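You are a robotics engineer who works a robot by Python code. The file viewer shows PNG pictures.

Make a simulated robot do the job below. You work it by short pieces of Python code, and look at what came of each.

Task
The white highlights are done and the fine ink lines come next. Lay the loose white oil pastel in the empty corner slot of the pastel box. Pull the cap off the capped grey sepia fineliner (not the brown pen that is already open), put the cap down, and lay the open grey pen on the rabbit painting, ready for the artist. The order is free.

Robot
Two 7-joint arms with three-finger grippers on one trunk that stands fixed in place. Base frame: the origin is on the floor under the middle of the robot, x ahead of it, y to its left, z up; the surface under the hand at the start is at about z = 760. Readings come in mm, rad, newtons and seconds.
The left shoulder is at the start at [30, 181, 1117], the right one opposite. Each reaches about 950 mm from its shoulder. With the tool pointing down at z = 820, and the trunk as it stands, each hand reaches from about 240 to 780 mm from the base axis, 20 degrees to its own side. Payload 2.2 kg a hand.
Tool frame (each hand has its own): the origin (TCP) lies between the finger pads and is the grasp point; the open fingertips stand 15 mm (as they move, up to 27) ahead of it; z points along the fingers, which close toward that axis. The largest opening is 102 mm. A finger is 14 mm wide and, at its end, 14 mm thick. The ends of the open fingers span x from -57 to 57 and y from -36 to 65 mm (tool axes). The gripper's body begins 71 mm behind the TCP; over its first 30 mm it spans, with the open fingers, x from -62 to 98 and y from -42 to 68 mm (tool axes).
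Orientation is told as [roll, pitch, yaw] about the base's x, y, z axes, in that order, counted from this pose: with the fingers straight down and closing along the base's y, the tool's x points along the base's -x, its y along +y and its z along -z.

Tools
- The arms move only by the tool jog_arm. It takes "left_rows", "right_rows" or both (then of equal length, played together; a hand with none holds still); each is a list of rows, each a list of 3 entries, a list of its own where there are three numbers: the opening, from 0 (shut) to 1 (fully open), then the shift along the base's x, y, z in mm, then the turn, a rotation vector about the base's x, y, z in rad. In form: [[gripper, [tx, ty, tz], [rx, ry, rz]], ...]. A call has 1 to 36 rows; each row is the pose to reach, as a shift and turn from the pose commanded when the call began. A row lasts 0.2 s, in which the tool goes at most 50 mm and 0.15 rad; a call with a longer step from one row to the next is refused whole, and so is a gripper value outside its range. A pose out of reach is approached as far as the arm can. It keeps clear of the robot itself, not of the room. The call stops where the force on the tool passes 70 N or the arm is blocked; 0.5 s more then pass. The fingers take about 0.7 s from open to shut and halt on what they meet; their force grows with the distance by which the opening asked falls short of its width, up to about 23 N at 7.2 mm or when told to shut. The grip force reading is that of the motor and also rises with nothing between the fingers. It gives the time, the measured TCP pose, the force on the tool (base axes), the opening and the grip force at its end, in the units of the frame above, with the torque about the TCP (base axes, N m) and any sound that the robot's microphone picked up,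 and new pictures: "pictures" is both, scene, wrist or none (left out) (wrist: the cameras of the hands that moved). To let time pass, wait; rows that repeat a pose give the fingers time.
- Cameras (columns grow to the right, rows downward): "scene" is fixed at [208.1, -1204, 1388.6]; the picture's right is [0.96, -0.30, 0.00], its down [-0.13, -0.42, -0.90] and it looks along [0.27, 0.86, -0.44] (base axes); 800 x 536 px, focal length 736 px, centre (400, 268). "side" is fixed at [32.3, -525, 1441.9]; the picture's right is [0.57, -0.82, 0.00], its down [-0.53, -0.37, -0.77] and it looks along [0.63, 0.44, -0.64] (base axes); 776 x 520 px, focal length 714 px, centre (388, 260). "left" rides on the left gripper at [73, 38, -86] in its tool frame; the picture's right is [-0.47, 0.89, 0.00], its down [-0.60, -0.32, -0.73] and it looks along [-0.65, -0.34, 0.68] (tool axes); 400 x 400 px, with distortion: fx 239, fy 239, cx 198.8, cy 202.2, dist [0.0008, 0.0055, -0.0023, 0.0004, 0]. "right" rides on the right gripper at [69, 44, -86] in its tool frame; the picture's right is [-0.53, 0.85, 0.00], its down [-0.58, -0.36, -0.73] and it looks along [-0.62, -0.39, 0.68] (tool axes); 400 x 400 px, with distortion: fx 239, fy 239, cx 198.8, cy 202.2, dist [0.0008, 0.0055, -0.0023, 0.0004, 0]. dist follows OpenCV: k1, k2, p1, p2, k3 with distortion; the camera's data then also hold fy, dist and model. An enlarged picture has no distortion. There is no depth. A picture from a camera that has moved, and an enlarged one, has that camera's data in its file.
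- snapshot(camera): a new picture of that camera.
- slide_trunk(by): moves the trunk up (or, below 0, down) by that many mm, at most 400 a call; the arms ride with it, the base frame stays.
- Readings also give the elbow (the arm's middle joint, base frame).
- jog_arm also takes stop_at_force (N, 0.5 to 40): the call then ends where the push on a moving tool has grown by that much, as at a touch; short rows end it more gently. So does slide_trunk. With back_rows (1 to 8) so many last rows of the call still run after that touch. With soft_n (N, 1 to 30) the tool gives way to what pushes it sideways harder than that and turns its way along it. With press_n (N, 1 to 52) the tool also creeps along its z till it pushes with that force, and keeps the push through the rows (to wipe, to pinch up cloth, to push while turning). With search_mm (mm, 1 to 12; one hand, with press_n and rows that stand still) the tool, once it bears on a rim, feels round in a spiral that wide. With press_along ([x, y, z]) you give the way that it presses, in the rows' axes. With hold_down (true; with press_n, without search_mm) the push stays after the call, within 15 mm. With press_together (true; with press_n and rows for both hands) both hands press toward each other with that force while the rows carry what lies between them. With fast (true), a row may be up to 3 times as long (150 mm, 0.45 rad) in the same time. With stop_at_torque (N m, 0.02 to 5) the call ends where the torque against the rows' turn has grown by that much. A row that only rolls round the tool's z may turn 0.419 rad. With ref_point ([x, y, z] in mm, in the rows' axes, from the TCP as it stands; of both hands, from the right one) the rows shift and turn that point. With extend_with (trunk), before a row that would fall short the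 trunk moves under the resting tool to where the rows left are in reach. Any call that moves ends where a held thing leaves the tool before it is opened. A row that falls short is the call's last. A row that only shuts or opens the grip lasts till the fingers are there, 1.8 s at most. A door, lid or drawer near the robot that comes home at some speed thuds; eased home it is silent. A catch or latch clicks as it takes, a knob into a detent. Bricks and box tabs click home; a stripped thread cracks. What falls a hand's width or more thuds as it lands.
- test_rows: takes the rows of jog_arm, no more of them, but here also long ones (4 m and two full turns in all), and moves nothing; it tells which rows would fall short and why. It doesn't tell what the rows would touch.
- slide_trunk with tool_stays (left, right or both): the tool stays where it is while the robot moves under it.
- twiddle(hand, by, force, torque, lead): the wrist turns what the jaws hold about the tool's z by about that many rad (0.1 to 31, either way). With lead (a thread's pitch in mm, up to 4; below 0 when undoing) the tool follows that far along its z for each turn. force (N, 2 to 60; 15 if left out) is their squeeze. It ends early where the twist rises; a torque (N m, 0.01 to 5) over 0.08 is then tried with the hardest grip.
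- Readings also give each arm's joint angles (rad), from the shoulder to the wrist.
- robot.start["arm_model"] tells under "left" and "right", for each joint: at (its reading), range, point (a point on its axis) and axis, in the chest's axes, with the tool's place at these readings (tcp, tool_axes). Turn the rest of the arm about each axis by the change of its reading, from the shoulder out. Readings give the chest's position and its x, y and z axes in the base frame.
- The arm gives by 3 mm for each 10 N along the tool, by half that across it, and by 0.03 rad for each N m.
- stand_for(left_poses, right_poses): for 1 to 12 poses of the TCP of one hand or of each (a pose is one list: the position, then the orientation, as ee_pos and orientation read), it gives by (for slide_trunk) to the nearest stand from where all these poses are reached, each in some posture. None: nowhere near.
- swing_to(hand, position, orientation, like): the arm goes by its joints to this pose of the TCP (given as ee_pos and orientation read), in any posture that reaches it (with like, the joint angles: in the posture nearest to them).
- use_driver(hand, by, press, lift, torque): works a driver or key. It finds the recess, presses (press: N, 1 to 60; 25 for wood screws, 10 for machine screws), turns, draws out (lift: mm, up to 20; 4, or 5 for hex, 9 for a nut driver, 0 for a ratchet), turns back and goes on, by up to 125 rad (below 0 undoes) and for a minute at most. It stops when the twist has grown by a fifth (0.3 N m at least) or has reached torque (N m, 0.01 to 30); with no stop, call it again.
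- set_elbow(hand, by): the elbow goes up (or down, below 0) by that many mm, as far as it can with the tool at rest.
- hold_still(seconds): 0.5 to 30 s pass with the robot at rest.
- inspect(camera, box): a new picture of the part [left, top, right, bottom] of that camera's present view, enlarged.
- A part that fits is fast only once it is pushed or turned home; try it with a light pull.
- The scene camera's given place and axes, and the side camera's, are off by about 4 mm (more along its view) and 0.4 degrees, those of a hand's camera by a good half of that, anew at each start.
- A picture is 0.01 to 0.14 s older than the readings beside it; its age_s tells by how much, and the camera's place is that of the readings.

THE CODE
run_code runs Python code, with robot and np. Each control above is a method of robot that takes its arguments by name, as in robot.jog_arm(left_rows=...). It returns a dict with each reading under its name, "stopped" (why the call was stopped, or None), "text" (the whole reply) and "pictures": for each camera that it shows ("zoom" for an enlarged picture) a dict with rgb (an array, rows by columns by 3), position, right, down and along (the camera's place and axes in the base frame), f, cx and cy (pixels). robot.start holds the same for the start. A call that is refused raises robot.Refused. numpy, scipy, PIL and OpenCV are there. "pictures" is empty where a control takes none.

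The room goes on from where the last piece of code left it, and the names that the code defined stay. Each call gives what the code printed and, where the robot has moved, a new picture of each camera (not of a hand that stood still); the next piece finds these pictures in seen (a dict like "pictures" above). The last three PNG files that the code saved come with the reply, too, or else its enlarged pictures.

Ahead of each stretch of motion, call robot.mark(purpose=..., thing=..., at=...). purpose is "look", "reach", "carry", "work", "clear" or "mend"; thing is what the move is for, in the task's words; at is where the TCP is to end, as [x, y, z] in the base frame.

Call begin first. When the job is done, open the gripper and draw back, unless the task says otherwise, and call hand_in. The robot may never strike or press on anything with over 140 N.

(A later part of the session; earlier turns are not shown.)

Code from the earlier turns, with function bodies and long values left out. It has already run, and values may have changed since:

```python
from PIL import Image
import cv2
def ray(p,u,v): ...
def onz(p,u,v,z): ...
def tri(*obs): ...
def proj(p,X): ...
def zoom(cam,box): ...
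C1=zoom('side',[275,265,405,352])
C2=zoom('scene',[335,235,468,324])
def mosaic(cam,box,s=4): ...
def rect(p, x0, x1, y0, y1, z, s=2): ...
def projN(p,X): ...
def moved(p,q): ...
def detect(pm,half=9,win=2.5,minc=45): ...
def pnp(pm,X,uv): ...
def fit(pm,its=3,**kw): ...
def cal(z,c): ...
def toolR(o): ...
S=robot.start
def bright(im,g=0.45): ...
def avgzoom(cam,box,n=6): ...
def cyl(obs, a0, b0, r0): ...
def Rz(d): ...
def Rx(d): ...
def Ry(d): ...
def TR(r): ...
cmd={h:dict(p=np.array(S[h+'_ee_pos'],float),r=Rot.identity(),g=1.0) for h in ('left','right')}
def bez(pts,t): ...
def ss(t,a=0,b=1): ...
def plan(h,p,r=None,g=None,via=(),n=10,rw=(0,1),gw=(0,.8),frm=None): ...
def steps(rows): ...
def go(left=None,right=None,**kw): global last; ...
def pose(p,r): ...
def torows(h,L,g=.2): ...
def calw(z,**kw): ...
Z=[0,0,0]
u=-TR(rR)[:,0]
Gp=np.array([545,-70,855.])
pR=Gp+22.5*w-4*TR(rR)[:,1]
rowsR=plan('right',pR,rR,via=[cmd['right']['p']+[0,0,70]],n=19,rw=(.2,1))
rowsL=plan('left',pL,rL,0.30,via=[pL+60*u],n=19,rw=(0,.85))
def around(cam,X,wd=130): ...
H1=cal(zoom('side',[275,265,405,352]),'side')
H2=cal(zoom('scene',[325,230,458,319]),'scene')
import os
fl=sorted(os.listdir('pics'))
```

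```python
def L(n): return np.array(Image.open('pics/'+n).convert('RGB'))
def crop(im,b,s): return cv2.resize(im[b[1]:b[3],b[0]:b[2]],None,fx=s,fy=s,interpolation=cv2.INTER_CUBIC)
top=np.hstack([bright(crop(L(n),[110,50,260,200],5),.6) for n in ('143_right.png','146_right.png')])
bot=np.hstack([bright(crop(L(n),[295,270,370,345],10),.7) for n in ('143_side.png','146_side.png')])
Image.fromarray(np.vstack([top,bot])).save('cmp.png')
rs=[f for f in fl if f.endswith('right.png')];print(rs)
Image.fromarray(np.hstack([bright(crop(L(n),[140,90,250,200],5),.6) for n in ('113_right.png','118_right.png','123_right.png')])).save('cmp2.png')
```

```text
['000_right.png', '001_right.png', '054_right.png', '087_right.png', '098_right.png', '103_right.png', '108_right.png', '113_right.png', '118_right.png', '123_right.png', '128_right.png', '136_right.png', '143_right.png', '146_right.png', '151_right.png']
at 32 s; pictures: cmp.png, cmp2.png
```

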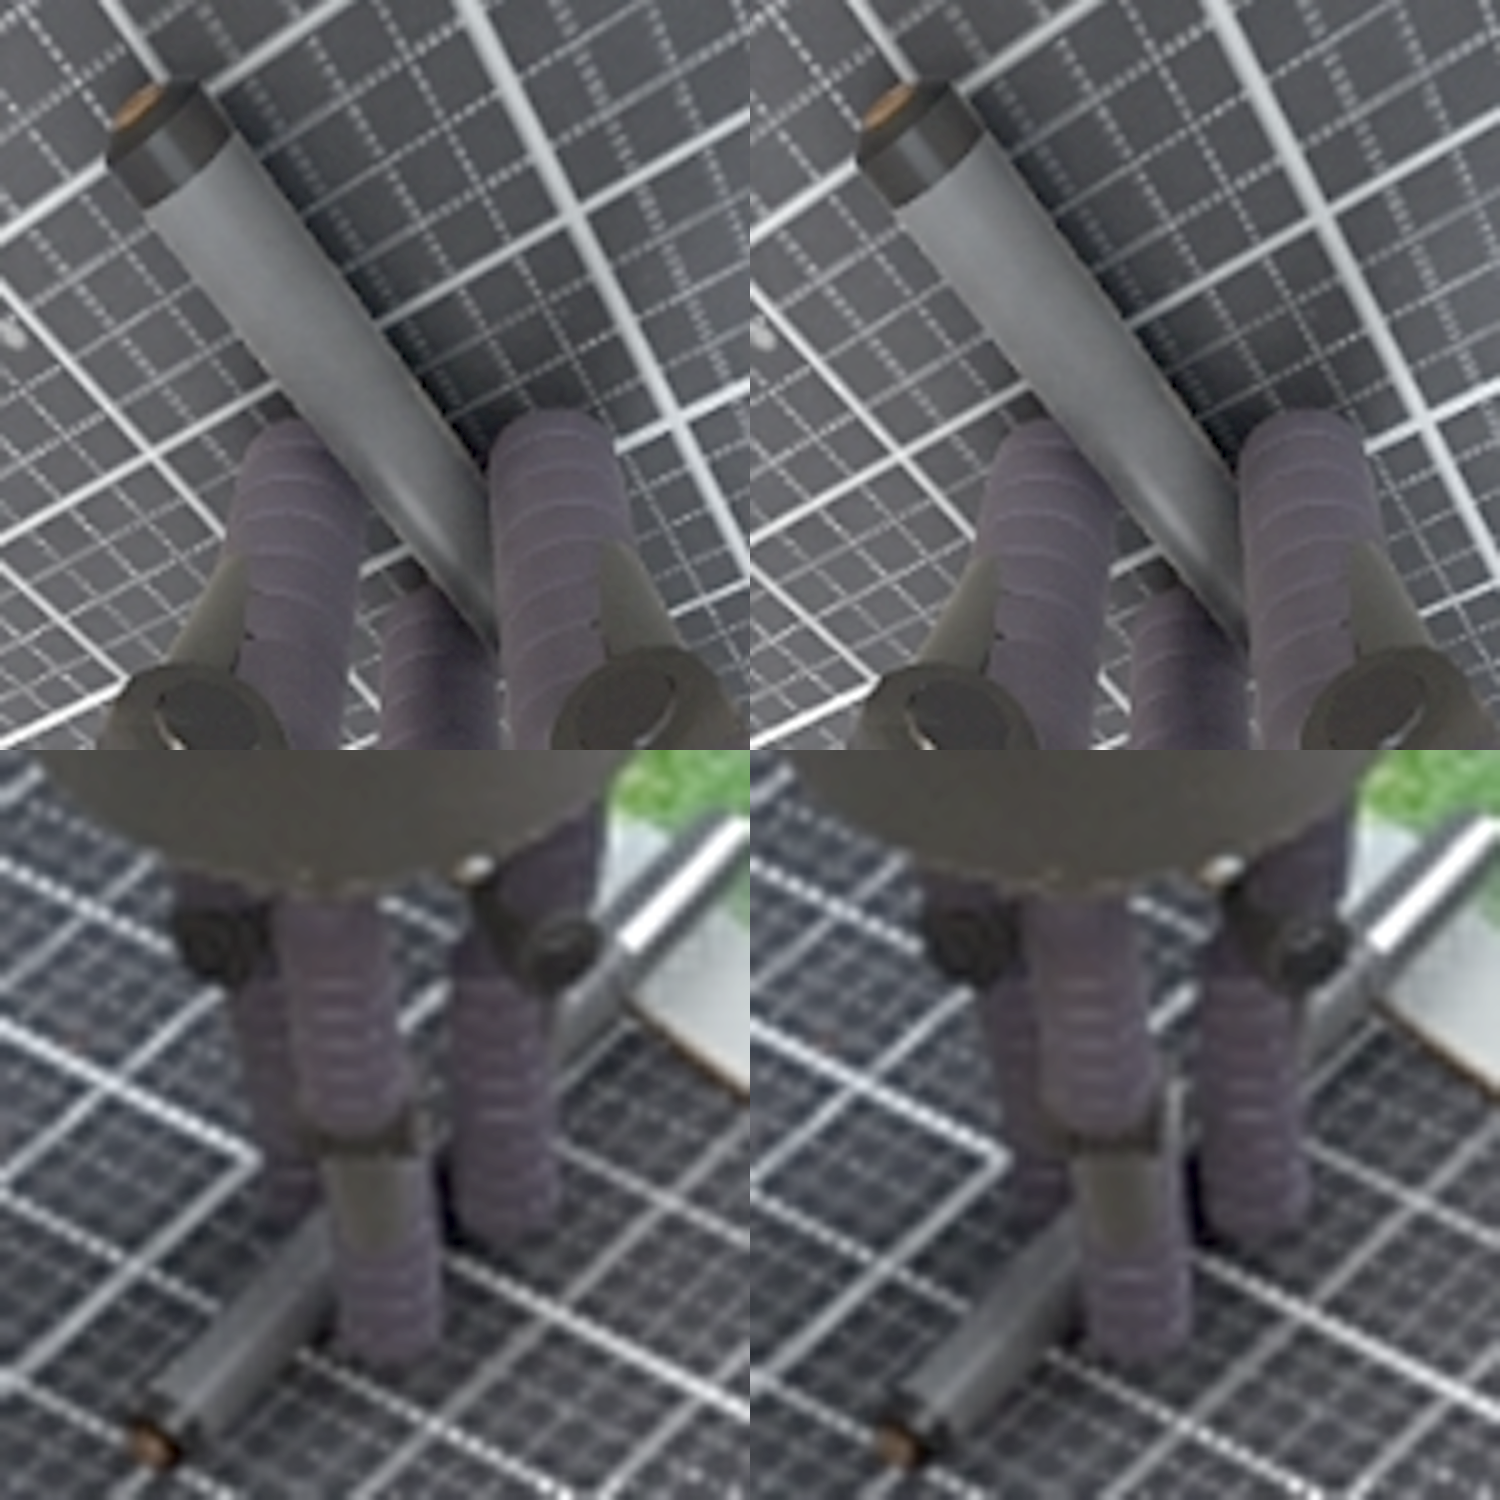

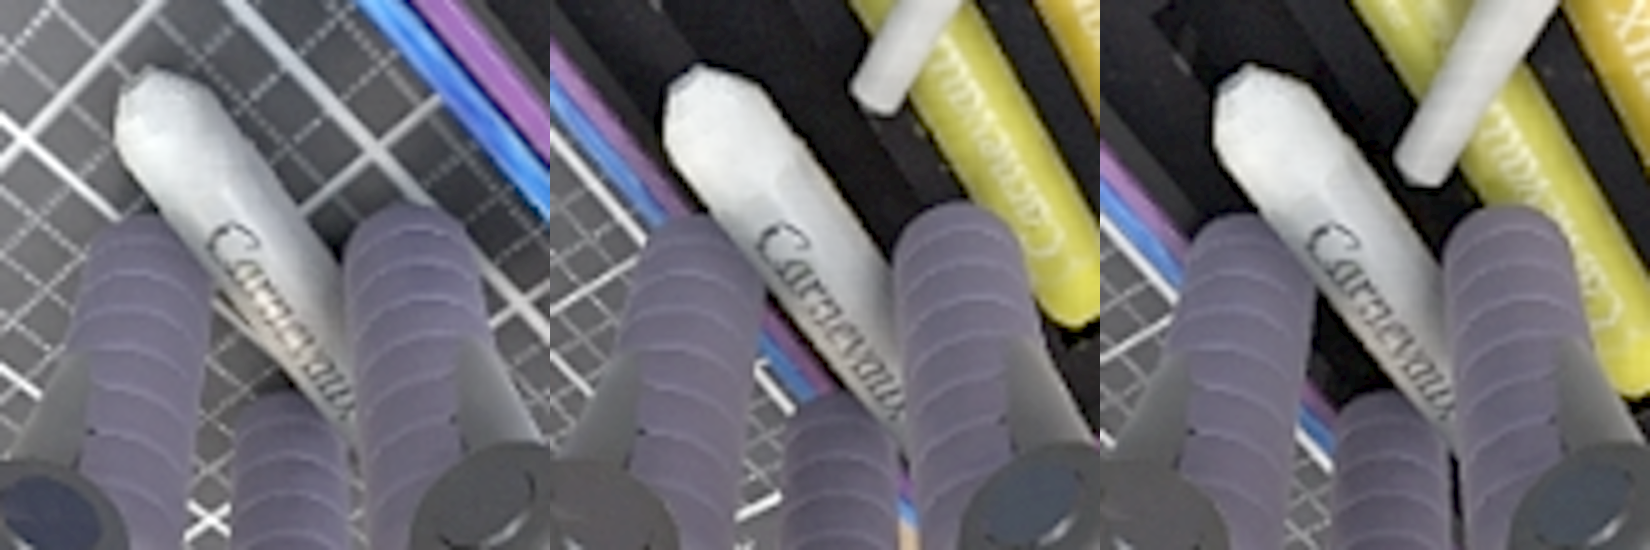

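```python
now={c:robot.snapshot(camera=c)['pictures'][c] for c in ('side','right','left')}
out=[]
for c,b,s in (('side',[290,200,510,350],2.5),('right',[70,0,290,150+0],2.5),('left',[100,0,320,220],2.5)):
    a=L(f'151_{c}.png');n_=now[c]['rgb']
    df=np.clip(np.abs(a.astype(int)-n_)*3,0,255).astype(np.uint8)
    out.append(np.hstack([crop(x,b,s) for x in (a,n_,df)]))
Image.fromarray(np.vstack(out)).save('cmp.png')
K1=cal(zoom('side',[290,200,510,360]),'side');Image.fromarray(K1['rgb']).save('k1.png')
```

```text
at 35 s; pictures: cmp.png, k1.png
```

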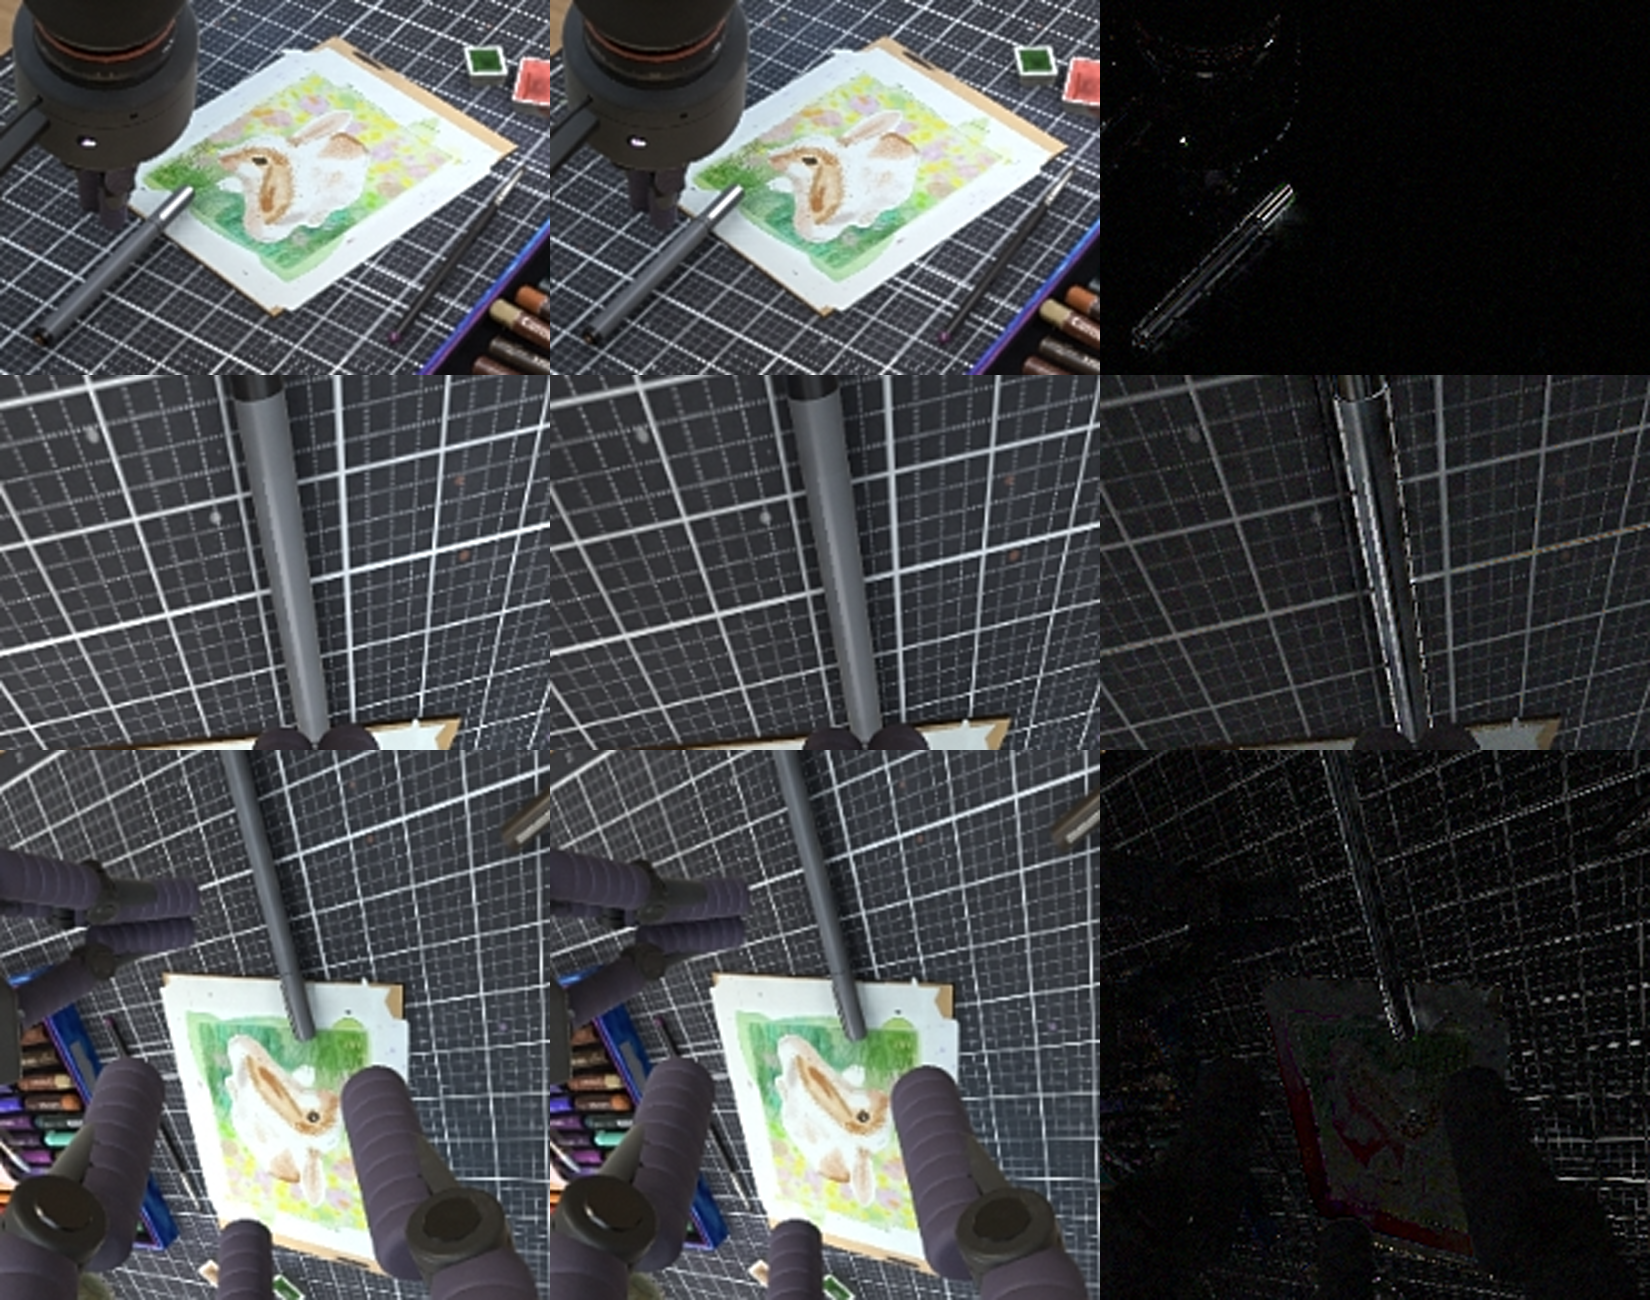

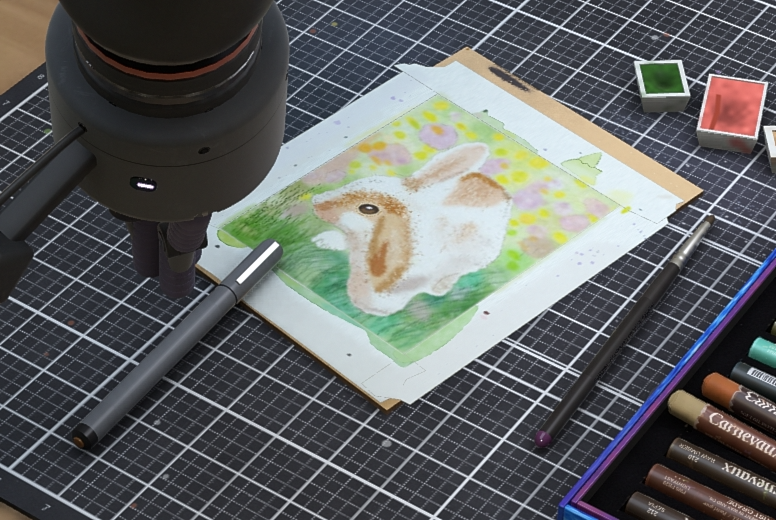

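```python
print('clip top',tri((H1,544,61),(H2,629,238)))
J1=cal(zoom('side',[275,265,405,352]),'side');J2=cal(zoom('scene',[325,230,458,319]),'scene');J3=zoom('left',[185,60,255,130])
def shift(a,b,box):
    l,t,r,bb=box;m=cv2.matchTemplate(b[t-25:bb+25,l-25:r+25],a[t:bb,l:r],cv2.TM_CCOEFF_NORMED);k=np.unravel_index(m.argmax(),m.shape);return k[1]-25,k[0]-25,round(float(m.max()),2)
print('clip',shift(H1['rgb'],J1['rgb'],(460,110,500,145)),'butt',shift(H1['rgb'],J1['rgb'],(168,400,205,440)),'dot',shift(H1['rgb'],J1['rgb'],(660,250,690,280)))
A=crop(C2['rgb'],[440,180,620,290],4);B=crop(J2['rgb'],[500,205,680,315],4)
A_=crop(C1['rgb'],[420,45,600,195],4);B_=crop(J1['rgb'],[410,38,590,188],4)
Image.fromarray(np.vstack([np.hstack([A,B]),np.hstack([A_,B_])])).save('cmp.png');Image.fromarray(J1['rgb']).save('k1.png');Image.fromarray(J3['rgb']).save('k3.png')
```

```text
clip top (array([628.5, -65.3, 777.5]), array([0., 0.]))
clip (np.int64(-3), np.int64(-2), 0.99) butt (np.int64(-4), np.int64(-3), 0.96) dot (np.int64(0), np.int64(0), 1.0)
at 38 s; pictures: cmp.png, k1.png, k3.png
```

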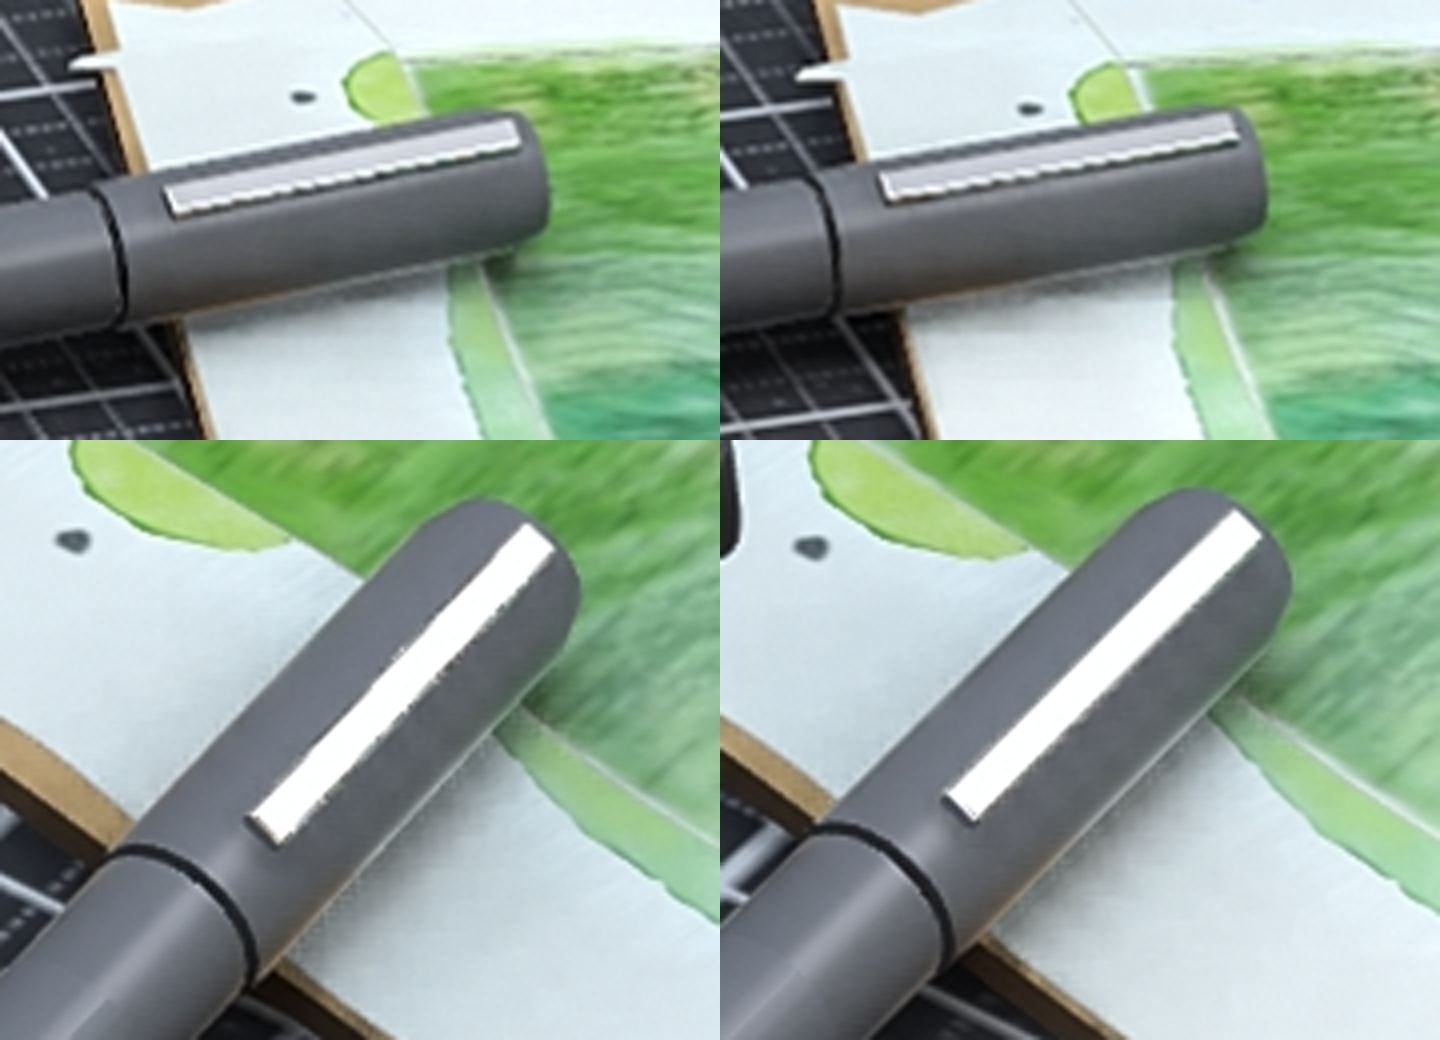

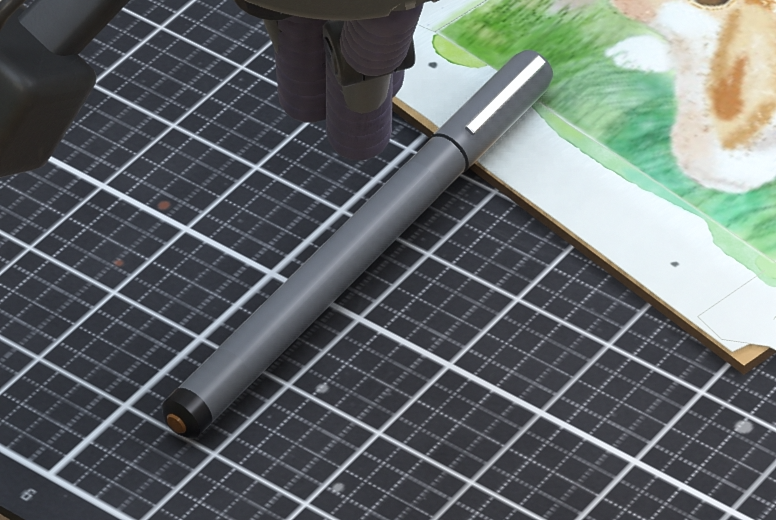

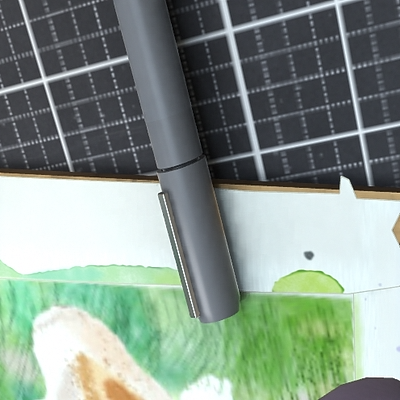

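```python
robot.mark(purpose='mend',thing='capped grey sepia fineliner',at=[563,-67,789])
rows=plan('right',[563,-67.3,809],Rz(1.4),0.30,via=[[563,-67.3,835]],n=8,rw=(0,.85),gw=(0,.5))
print(steps(rows))
res=go(right=rows)
H1=cal(zoom('side',[275,265,405,352]),'side');H2=cal(zoom('scene',[325,230,458,319]),'scene');H3=zoom('right',[0,0,400,400])
```

```text
(np.float64(8.7), np.float64(0.118))
time_s: 40.0
left_ee_pos: [589.6, 49.3, 986.6]
left_orientation: [-0.482, 0.244, 0.057]
left_wrist_force: [-0.5, 0.2, 0.0]
left_ft_torque: [0.0, 0.02, 0.0]
left_width: 41.6
left_gripper_force: 0.1
left_joint angles: [-0.079, 0.744, 0.148, 1.295, 0.182, 1.136, 0.138]
left_elbow: [328.7, 237.6, 1337.4]
right_ee_pos: [561.4, -66.9, 809.7]
right_orientation: [-0.004, -0.004, 0.025]
right_wrist_force: [-0.8, 0.2, -0.1]
right_ft_torque: [-0.02, -0.01, 0.02]
right_width: 29.2
right_gripper_force: 0.0
right_joint angles: [-0.154, 0.745, 0.497, 1.333, -0.567, 0.695, 0.592]
right_elbow: [340.9, -191.1, 1286.8]
right joints allow a turn about the tool's z of: [2.443, -3.491]
trunk travel left (down, up): [-201.0, 339.0]
chest position: [5.4, -0.4, 1116.4]
chest axes: [[1.0, 0.0, -0.0039], [0.0, 1.0, -0.0002], [0.0039, 0.0002, 1.0]]
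cmd {'left': (array([589.4,  48.9, 986.6]), array([-0.482,  0.244,  0.057]), 0.30000000000000004), 'right': (array([563. , -67.3, 809. ]), array([-0.   ,  0.   ,  0.024]), 0.3)}
at 40 s; pictures: scene, right, side, 163_zoom.png, 164_zoom.png, 165_zoom.png
```

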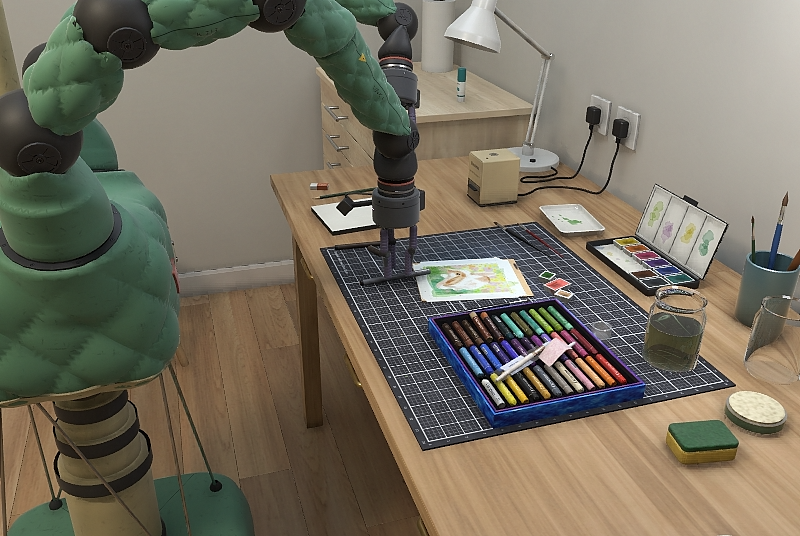

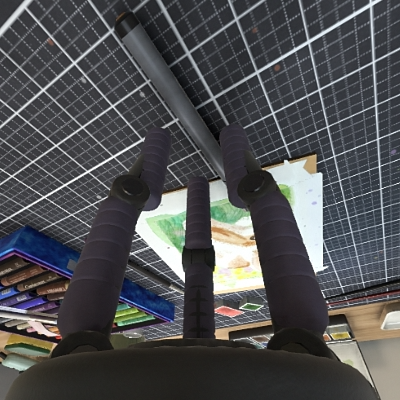

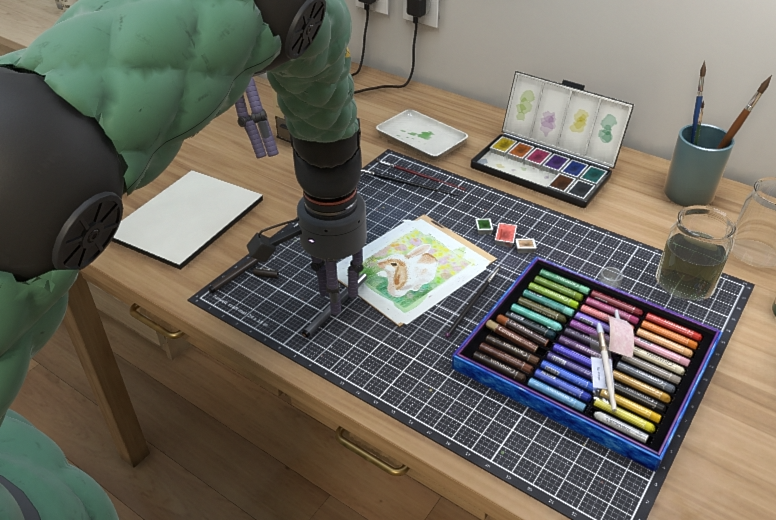

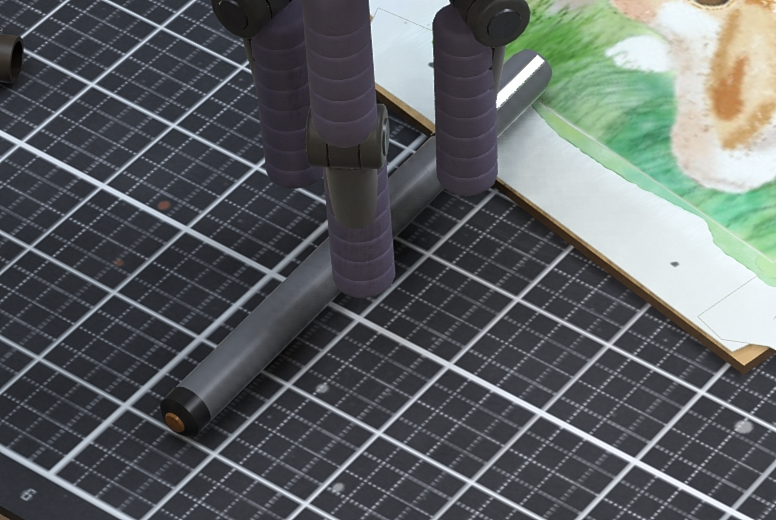

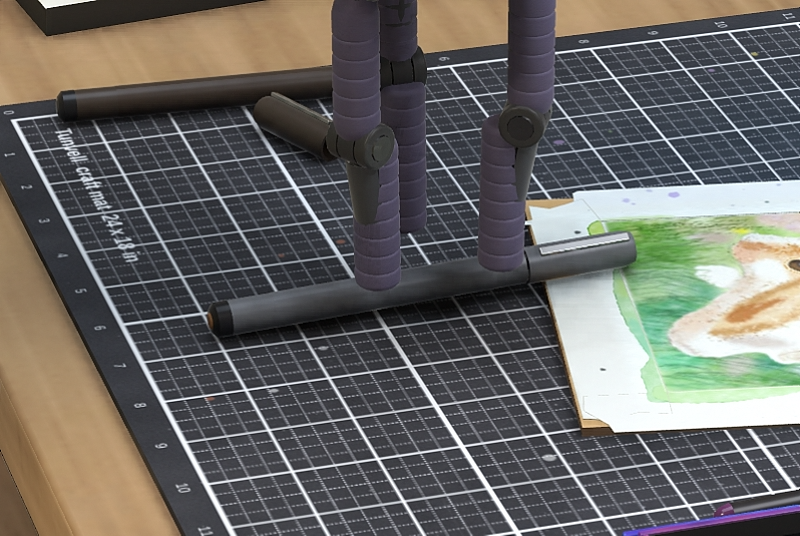

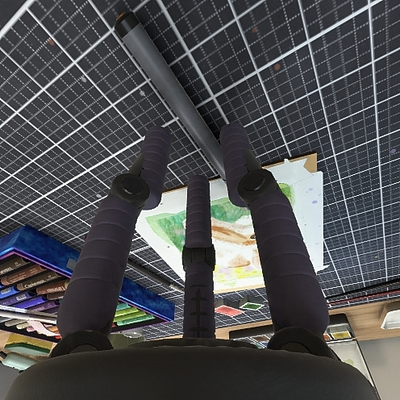

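```python
fs=[tri((H1,364,275),(H2,378,281)),tri((H1,467,174),(H2,501,261)),tri((H1,295,167),(H2,405,224))];print(fs)
qa=tri((H1,174,422),(H2,209,321))[0];qb=tri((H1,533,66),(H2,633,248))[0];print(qa,qb)
d=(qb-qa)/np.linalg.norm(qb-qa);n=np.array([-d[1],d[0],0])
print([(round((f-qa)@d,1),round((f-qa)@n,1)) for f,_ in fs])
off=np.mean([(f-qa)@n for f,_ in fs]);dy=-3.9-off;print(dy)
assert abs(dy)<3
p0=cmd['right']['p']
rows=[[0.30,[0,dy*f,z],Z] for f,z in ((.4,-4),(.8,-9),(1,-14),(1,-17.5),(1,-19.2),(1,-20.4),(1,-21.4),(1,-22.2))]
res=go(right=rows,stop_at_force=2.5)
H1=cal(zoom('side',[275,265,405,352]),'side');H2=cal(zoom('scene',[325,230,458,319]),'scene');H3=zoom('right',[80,20,300,240])
```

```text
[(array([544.2, -78.1, 781.6]), array([0.2, 0.2])), (array([583.2, -77.1, 782. ]), array([0.1, 0.1])), (array([563.2, -43.2, 781.2]), array([0.1, 0.1]))]
[495.5 -63.2 767.9] [632.1 -59.3 770.5]
[(np.float64(48.5), np.float64(-16.3)), (np.float64(87.5), np.float64(-16.4)), (np.float64(68.5), np.float64(18.1))]
0.9728520287051761
time_s: 44.9
left_ee_pos: [589.8, 49.3, 986.6]
left_orientation: [-0.482, 0.244, 0.057]
left_wrist_force: [0.7, -0.6, 0.6]
left_ft_torque: [-0.01, 0.0, -0.01]
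left_width: 41.6
left_gripper_force: 0.0
left_joint angles: [-0.079, 0.744, 0.148, 1.295, 0.182, 1.136, 0.138]
left_elbow: [328.7, 237.6, 1337.4]
right_ee_pos: [561.8, -65.0, 790.6]
right_orientation: [-0.004, -0.003, 0.025]
right_wrist_force: [0.5, 0.1, -0.1]
right_ft_torque: [0.03, -0.02, 0.0]
right_width: 29.2
right_gripper_force: 0.1
right_joint angles: [-0.145, 0.782, 0.506, 1.311, -0.581, 0.674, 0.602]
right_elbow: [346.8, -190.3, 1274.4]
right joints allow a turn about the tool's z of: [2.443, -3.665]
trunk travel left (down, up): [-201.0, 339.0]
chest position: [5.4, -0.3, 1116.4]
chest axes: [[1.0, 0.0, -0.004], [0.0, 1.0, -0.0002], [0.004, 0.0002, 1.0]]
stopped in row 8 (right hand): the force on the tool changed by as much as was asked; the commanded pose now lies on the row's line, as far along as the tool got
cmd {'left': (array([589.4,  48.9, 986.6]), array([-0.482,  0.244,  0.057]), 0.30000000000000004), 'right': (array([561.8, -65. , 790.6]), array([-0.004, -0.003,  0.025]), 0.3)}
at 45 s; pictures: scene, right, side, 168_zoom.png, 169_zoom.png, 170_zoom.png
```

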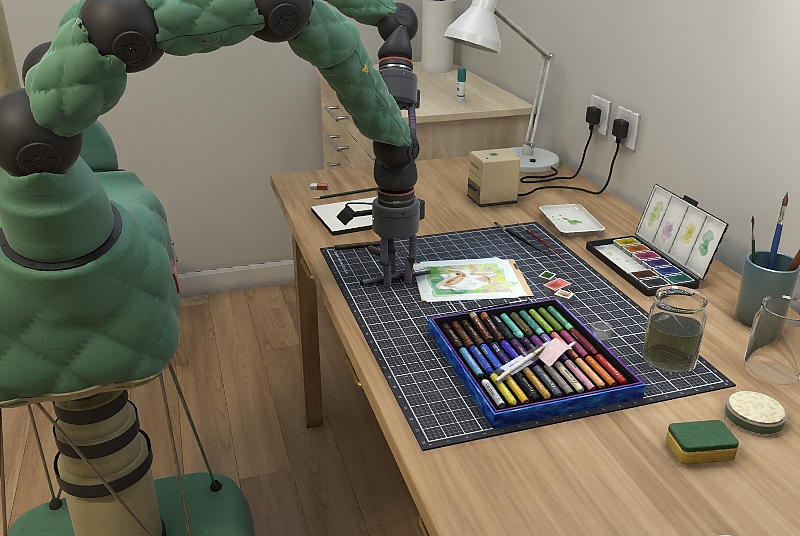

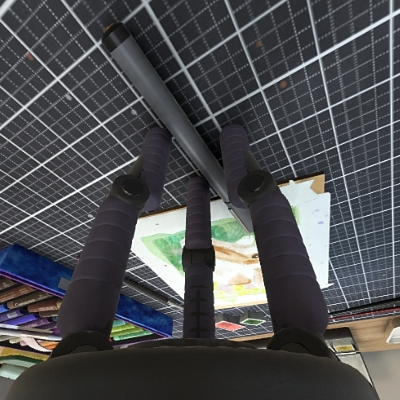

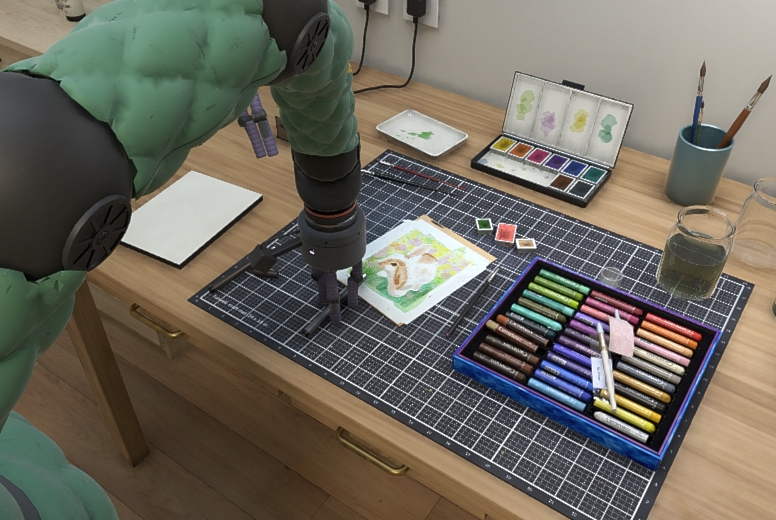

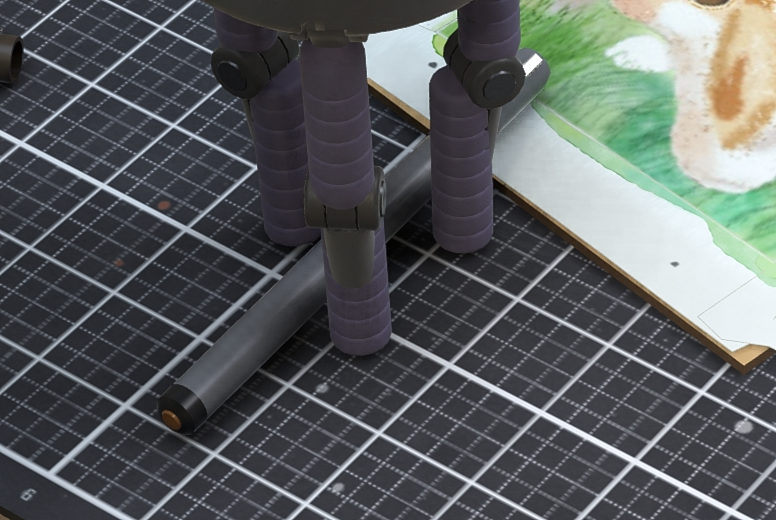

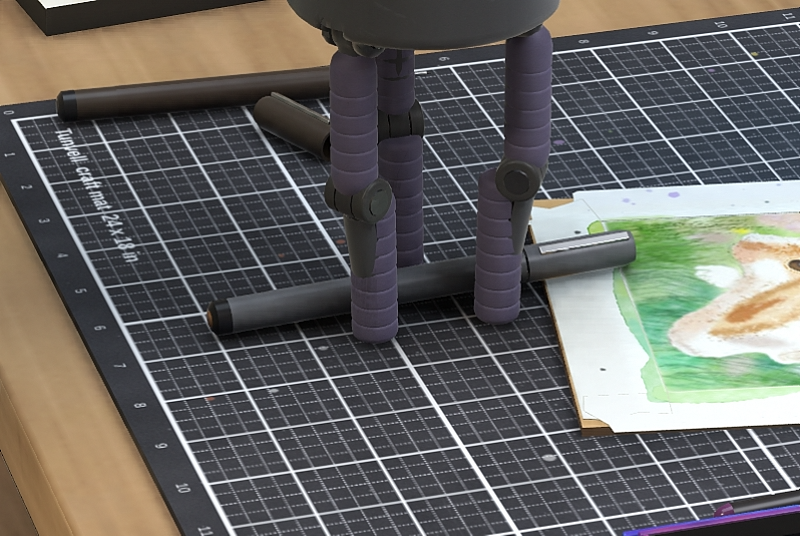

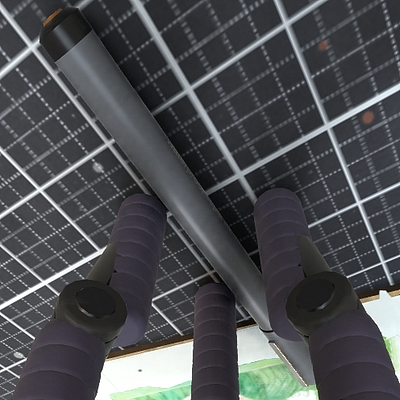

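```python
res=go(right=[[0.24,[0,0,-.3],Z],[0.19,[0,0,-.8],Z],[0.135,[0,0,-1.2],Z]])
H1=cal(zoom('side',[275,265,405,352]),'side');H2=cal(zoom('scene',[325,230,458,319]),'scene');H3=zoom('right',[80,20,300,240]);W0=H3
```

```text
time_s: 49.1
left_ee_pos: [589.7, 49.2, 986.7]
left_orientation: [-0.482, 0.244, 0.057]
left_wrist_force: [-0.2, -0.9, 0.3]
left_ft_torque: [-0.03, -0.03, 0.03]
left_width: 41.6
left_gripper_force: 0.2
left_joint angles: [-0.079, 0.744, 0.148, 1.295, 0.182, 1.136, 0.138]
left_elbow: [328.7, 237.6, 1337.4]
right_ee_pos: [562.2, -66.4, 790.2]
right_orientation: [0.0, 0.002, 0.025]
right_wrist_force: [0.6, 0.4, 2.0]
right_ft_torque: [0.0, -0.03, 0.04]
right_width: 15.2
right_gripper_force: 9.1
right_joint angles: [-0.141, 0.787, 0.503, 1.307, -0.574, 0.675, 0.59]
right_elbow: [348.3, -188.8, 1271.8]
right joints allow a turn about the tool's z of: [2.443, -3.665]
trunk travel left (down, up): [-201.0, 339.0]
chest position: [5.4, -0.3, 1116.4]
chest axes: [[1.0, 0.0, -0.0039], [0.0, 1.0, -0.0002], [0.0039, 0.0002, 1.0]]
cmd {'left': (array([589.4,  48.9, 986.6]), array([-0.482,  0.244,  0.057]), 0.30000000000000004), 'right': (array([561.8, -65. , 789.4]), array([-0.004, -0.003,  0.025]), 0.135)}
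at 49 s; pictures: scene, right, side, 173_zoom.png, 174_zoom.png, 175_zoom.png
```

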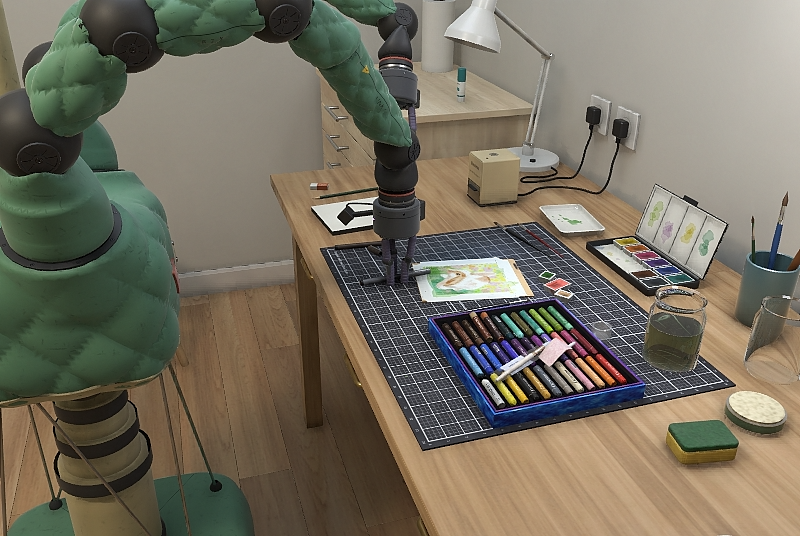

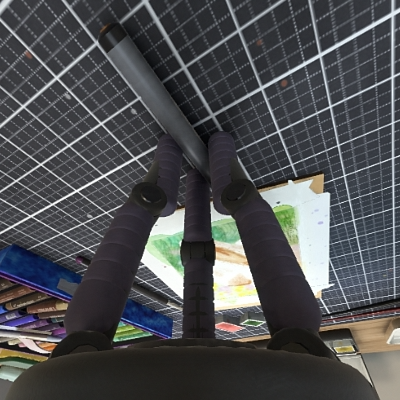

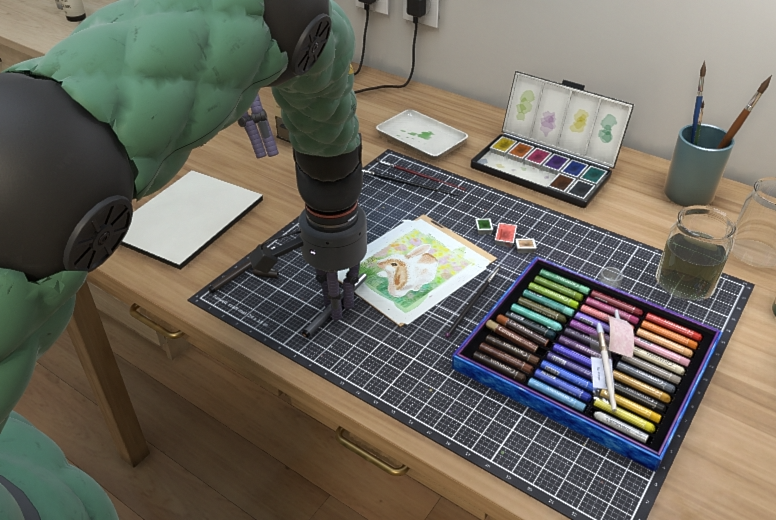

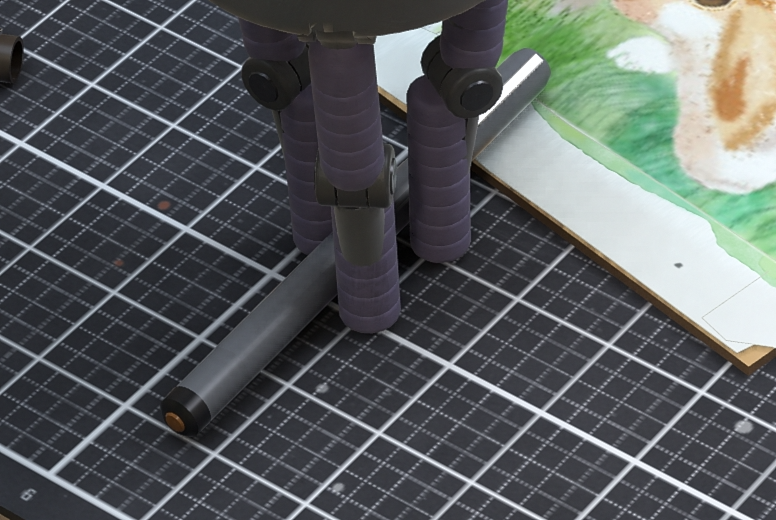

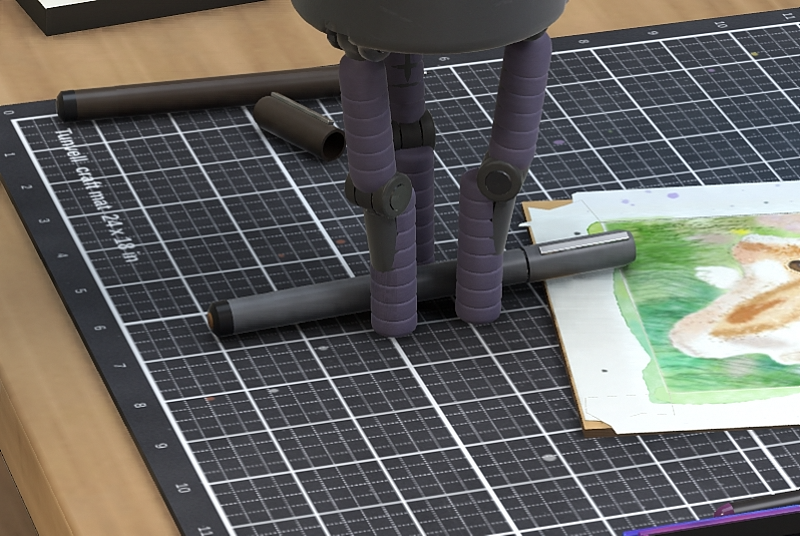

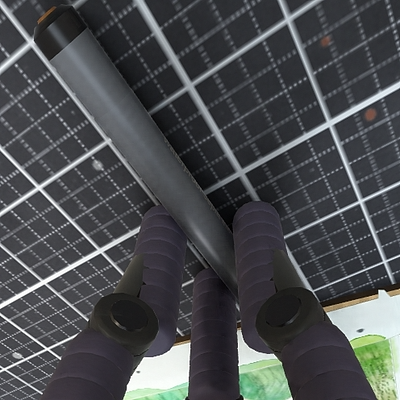

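```python
res=go(right=plan('right',cmd['right']['p']+[0,0,12],n=4))
H1=cal(zoom('side',[275,265,405,352]),'side');H2=cal(zoom('scene',[325,230,458,319]),'scene');H3=zoom('right',[80,20,300,240]);W1=H3
```

```text
time_s: 50.9
left_ee_pos: [589.7, 49.2, 986.7]
left_orientation: [-0.482, 0.244, 0.057]
left_wrist_force: [0.2, -0.3, -0.4]
left_ft_torque: [0.01, -0.03, -0.02]
left_width: 41.6
left_gripper_force: 0.1
left_joint angles: [-0.079, 0.744, 0.148, 1.295, 0.182, 1.136, 0.138]
left_elbow: [328.7, 237.6, 1337.4]
right_ee_pos: [562.3, -66.3, 801.1]
right_orientation: [-0.004, -0.002, 0.027]
right_wrist_force: [0.5, -0.5, -0.5]
right_ft_torque: [-0.01, 0.02, 0.01]
right_width: 14.8
right_gripper_force: 10.5
right_joint angles: [-0.15, 0.764, 0.501, 1.319, -0.569, 0.689, 0.592]
right_elbow: [346.4, -188.3, 1277.4]
right joints allow a turn about the tool's z of: [2.443, -3.665]
trunk travel left (down, up): [-201.0, 339.0]
chest position: [5.4, -0.4, 1116.4]
chest axes: [[1.0, 0.0, -0.004], [0.0, 1.0, -0.0002], [0.004, 0.0002, 1.0]]
cmd {'left': (array([589.4,  48.9, 986.6]), array([-0.482,  0.244,  0.057]), 0.30000000000000004), 'right': (array([561.8, -65. , 801.4]), array([-0.004, -0.003,  0.025]), 0.135)}
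at 51 s; pictures: scene, right, side, 178_zoom.png, 179_zoom.png, 180_zoom.png
```

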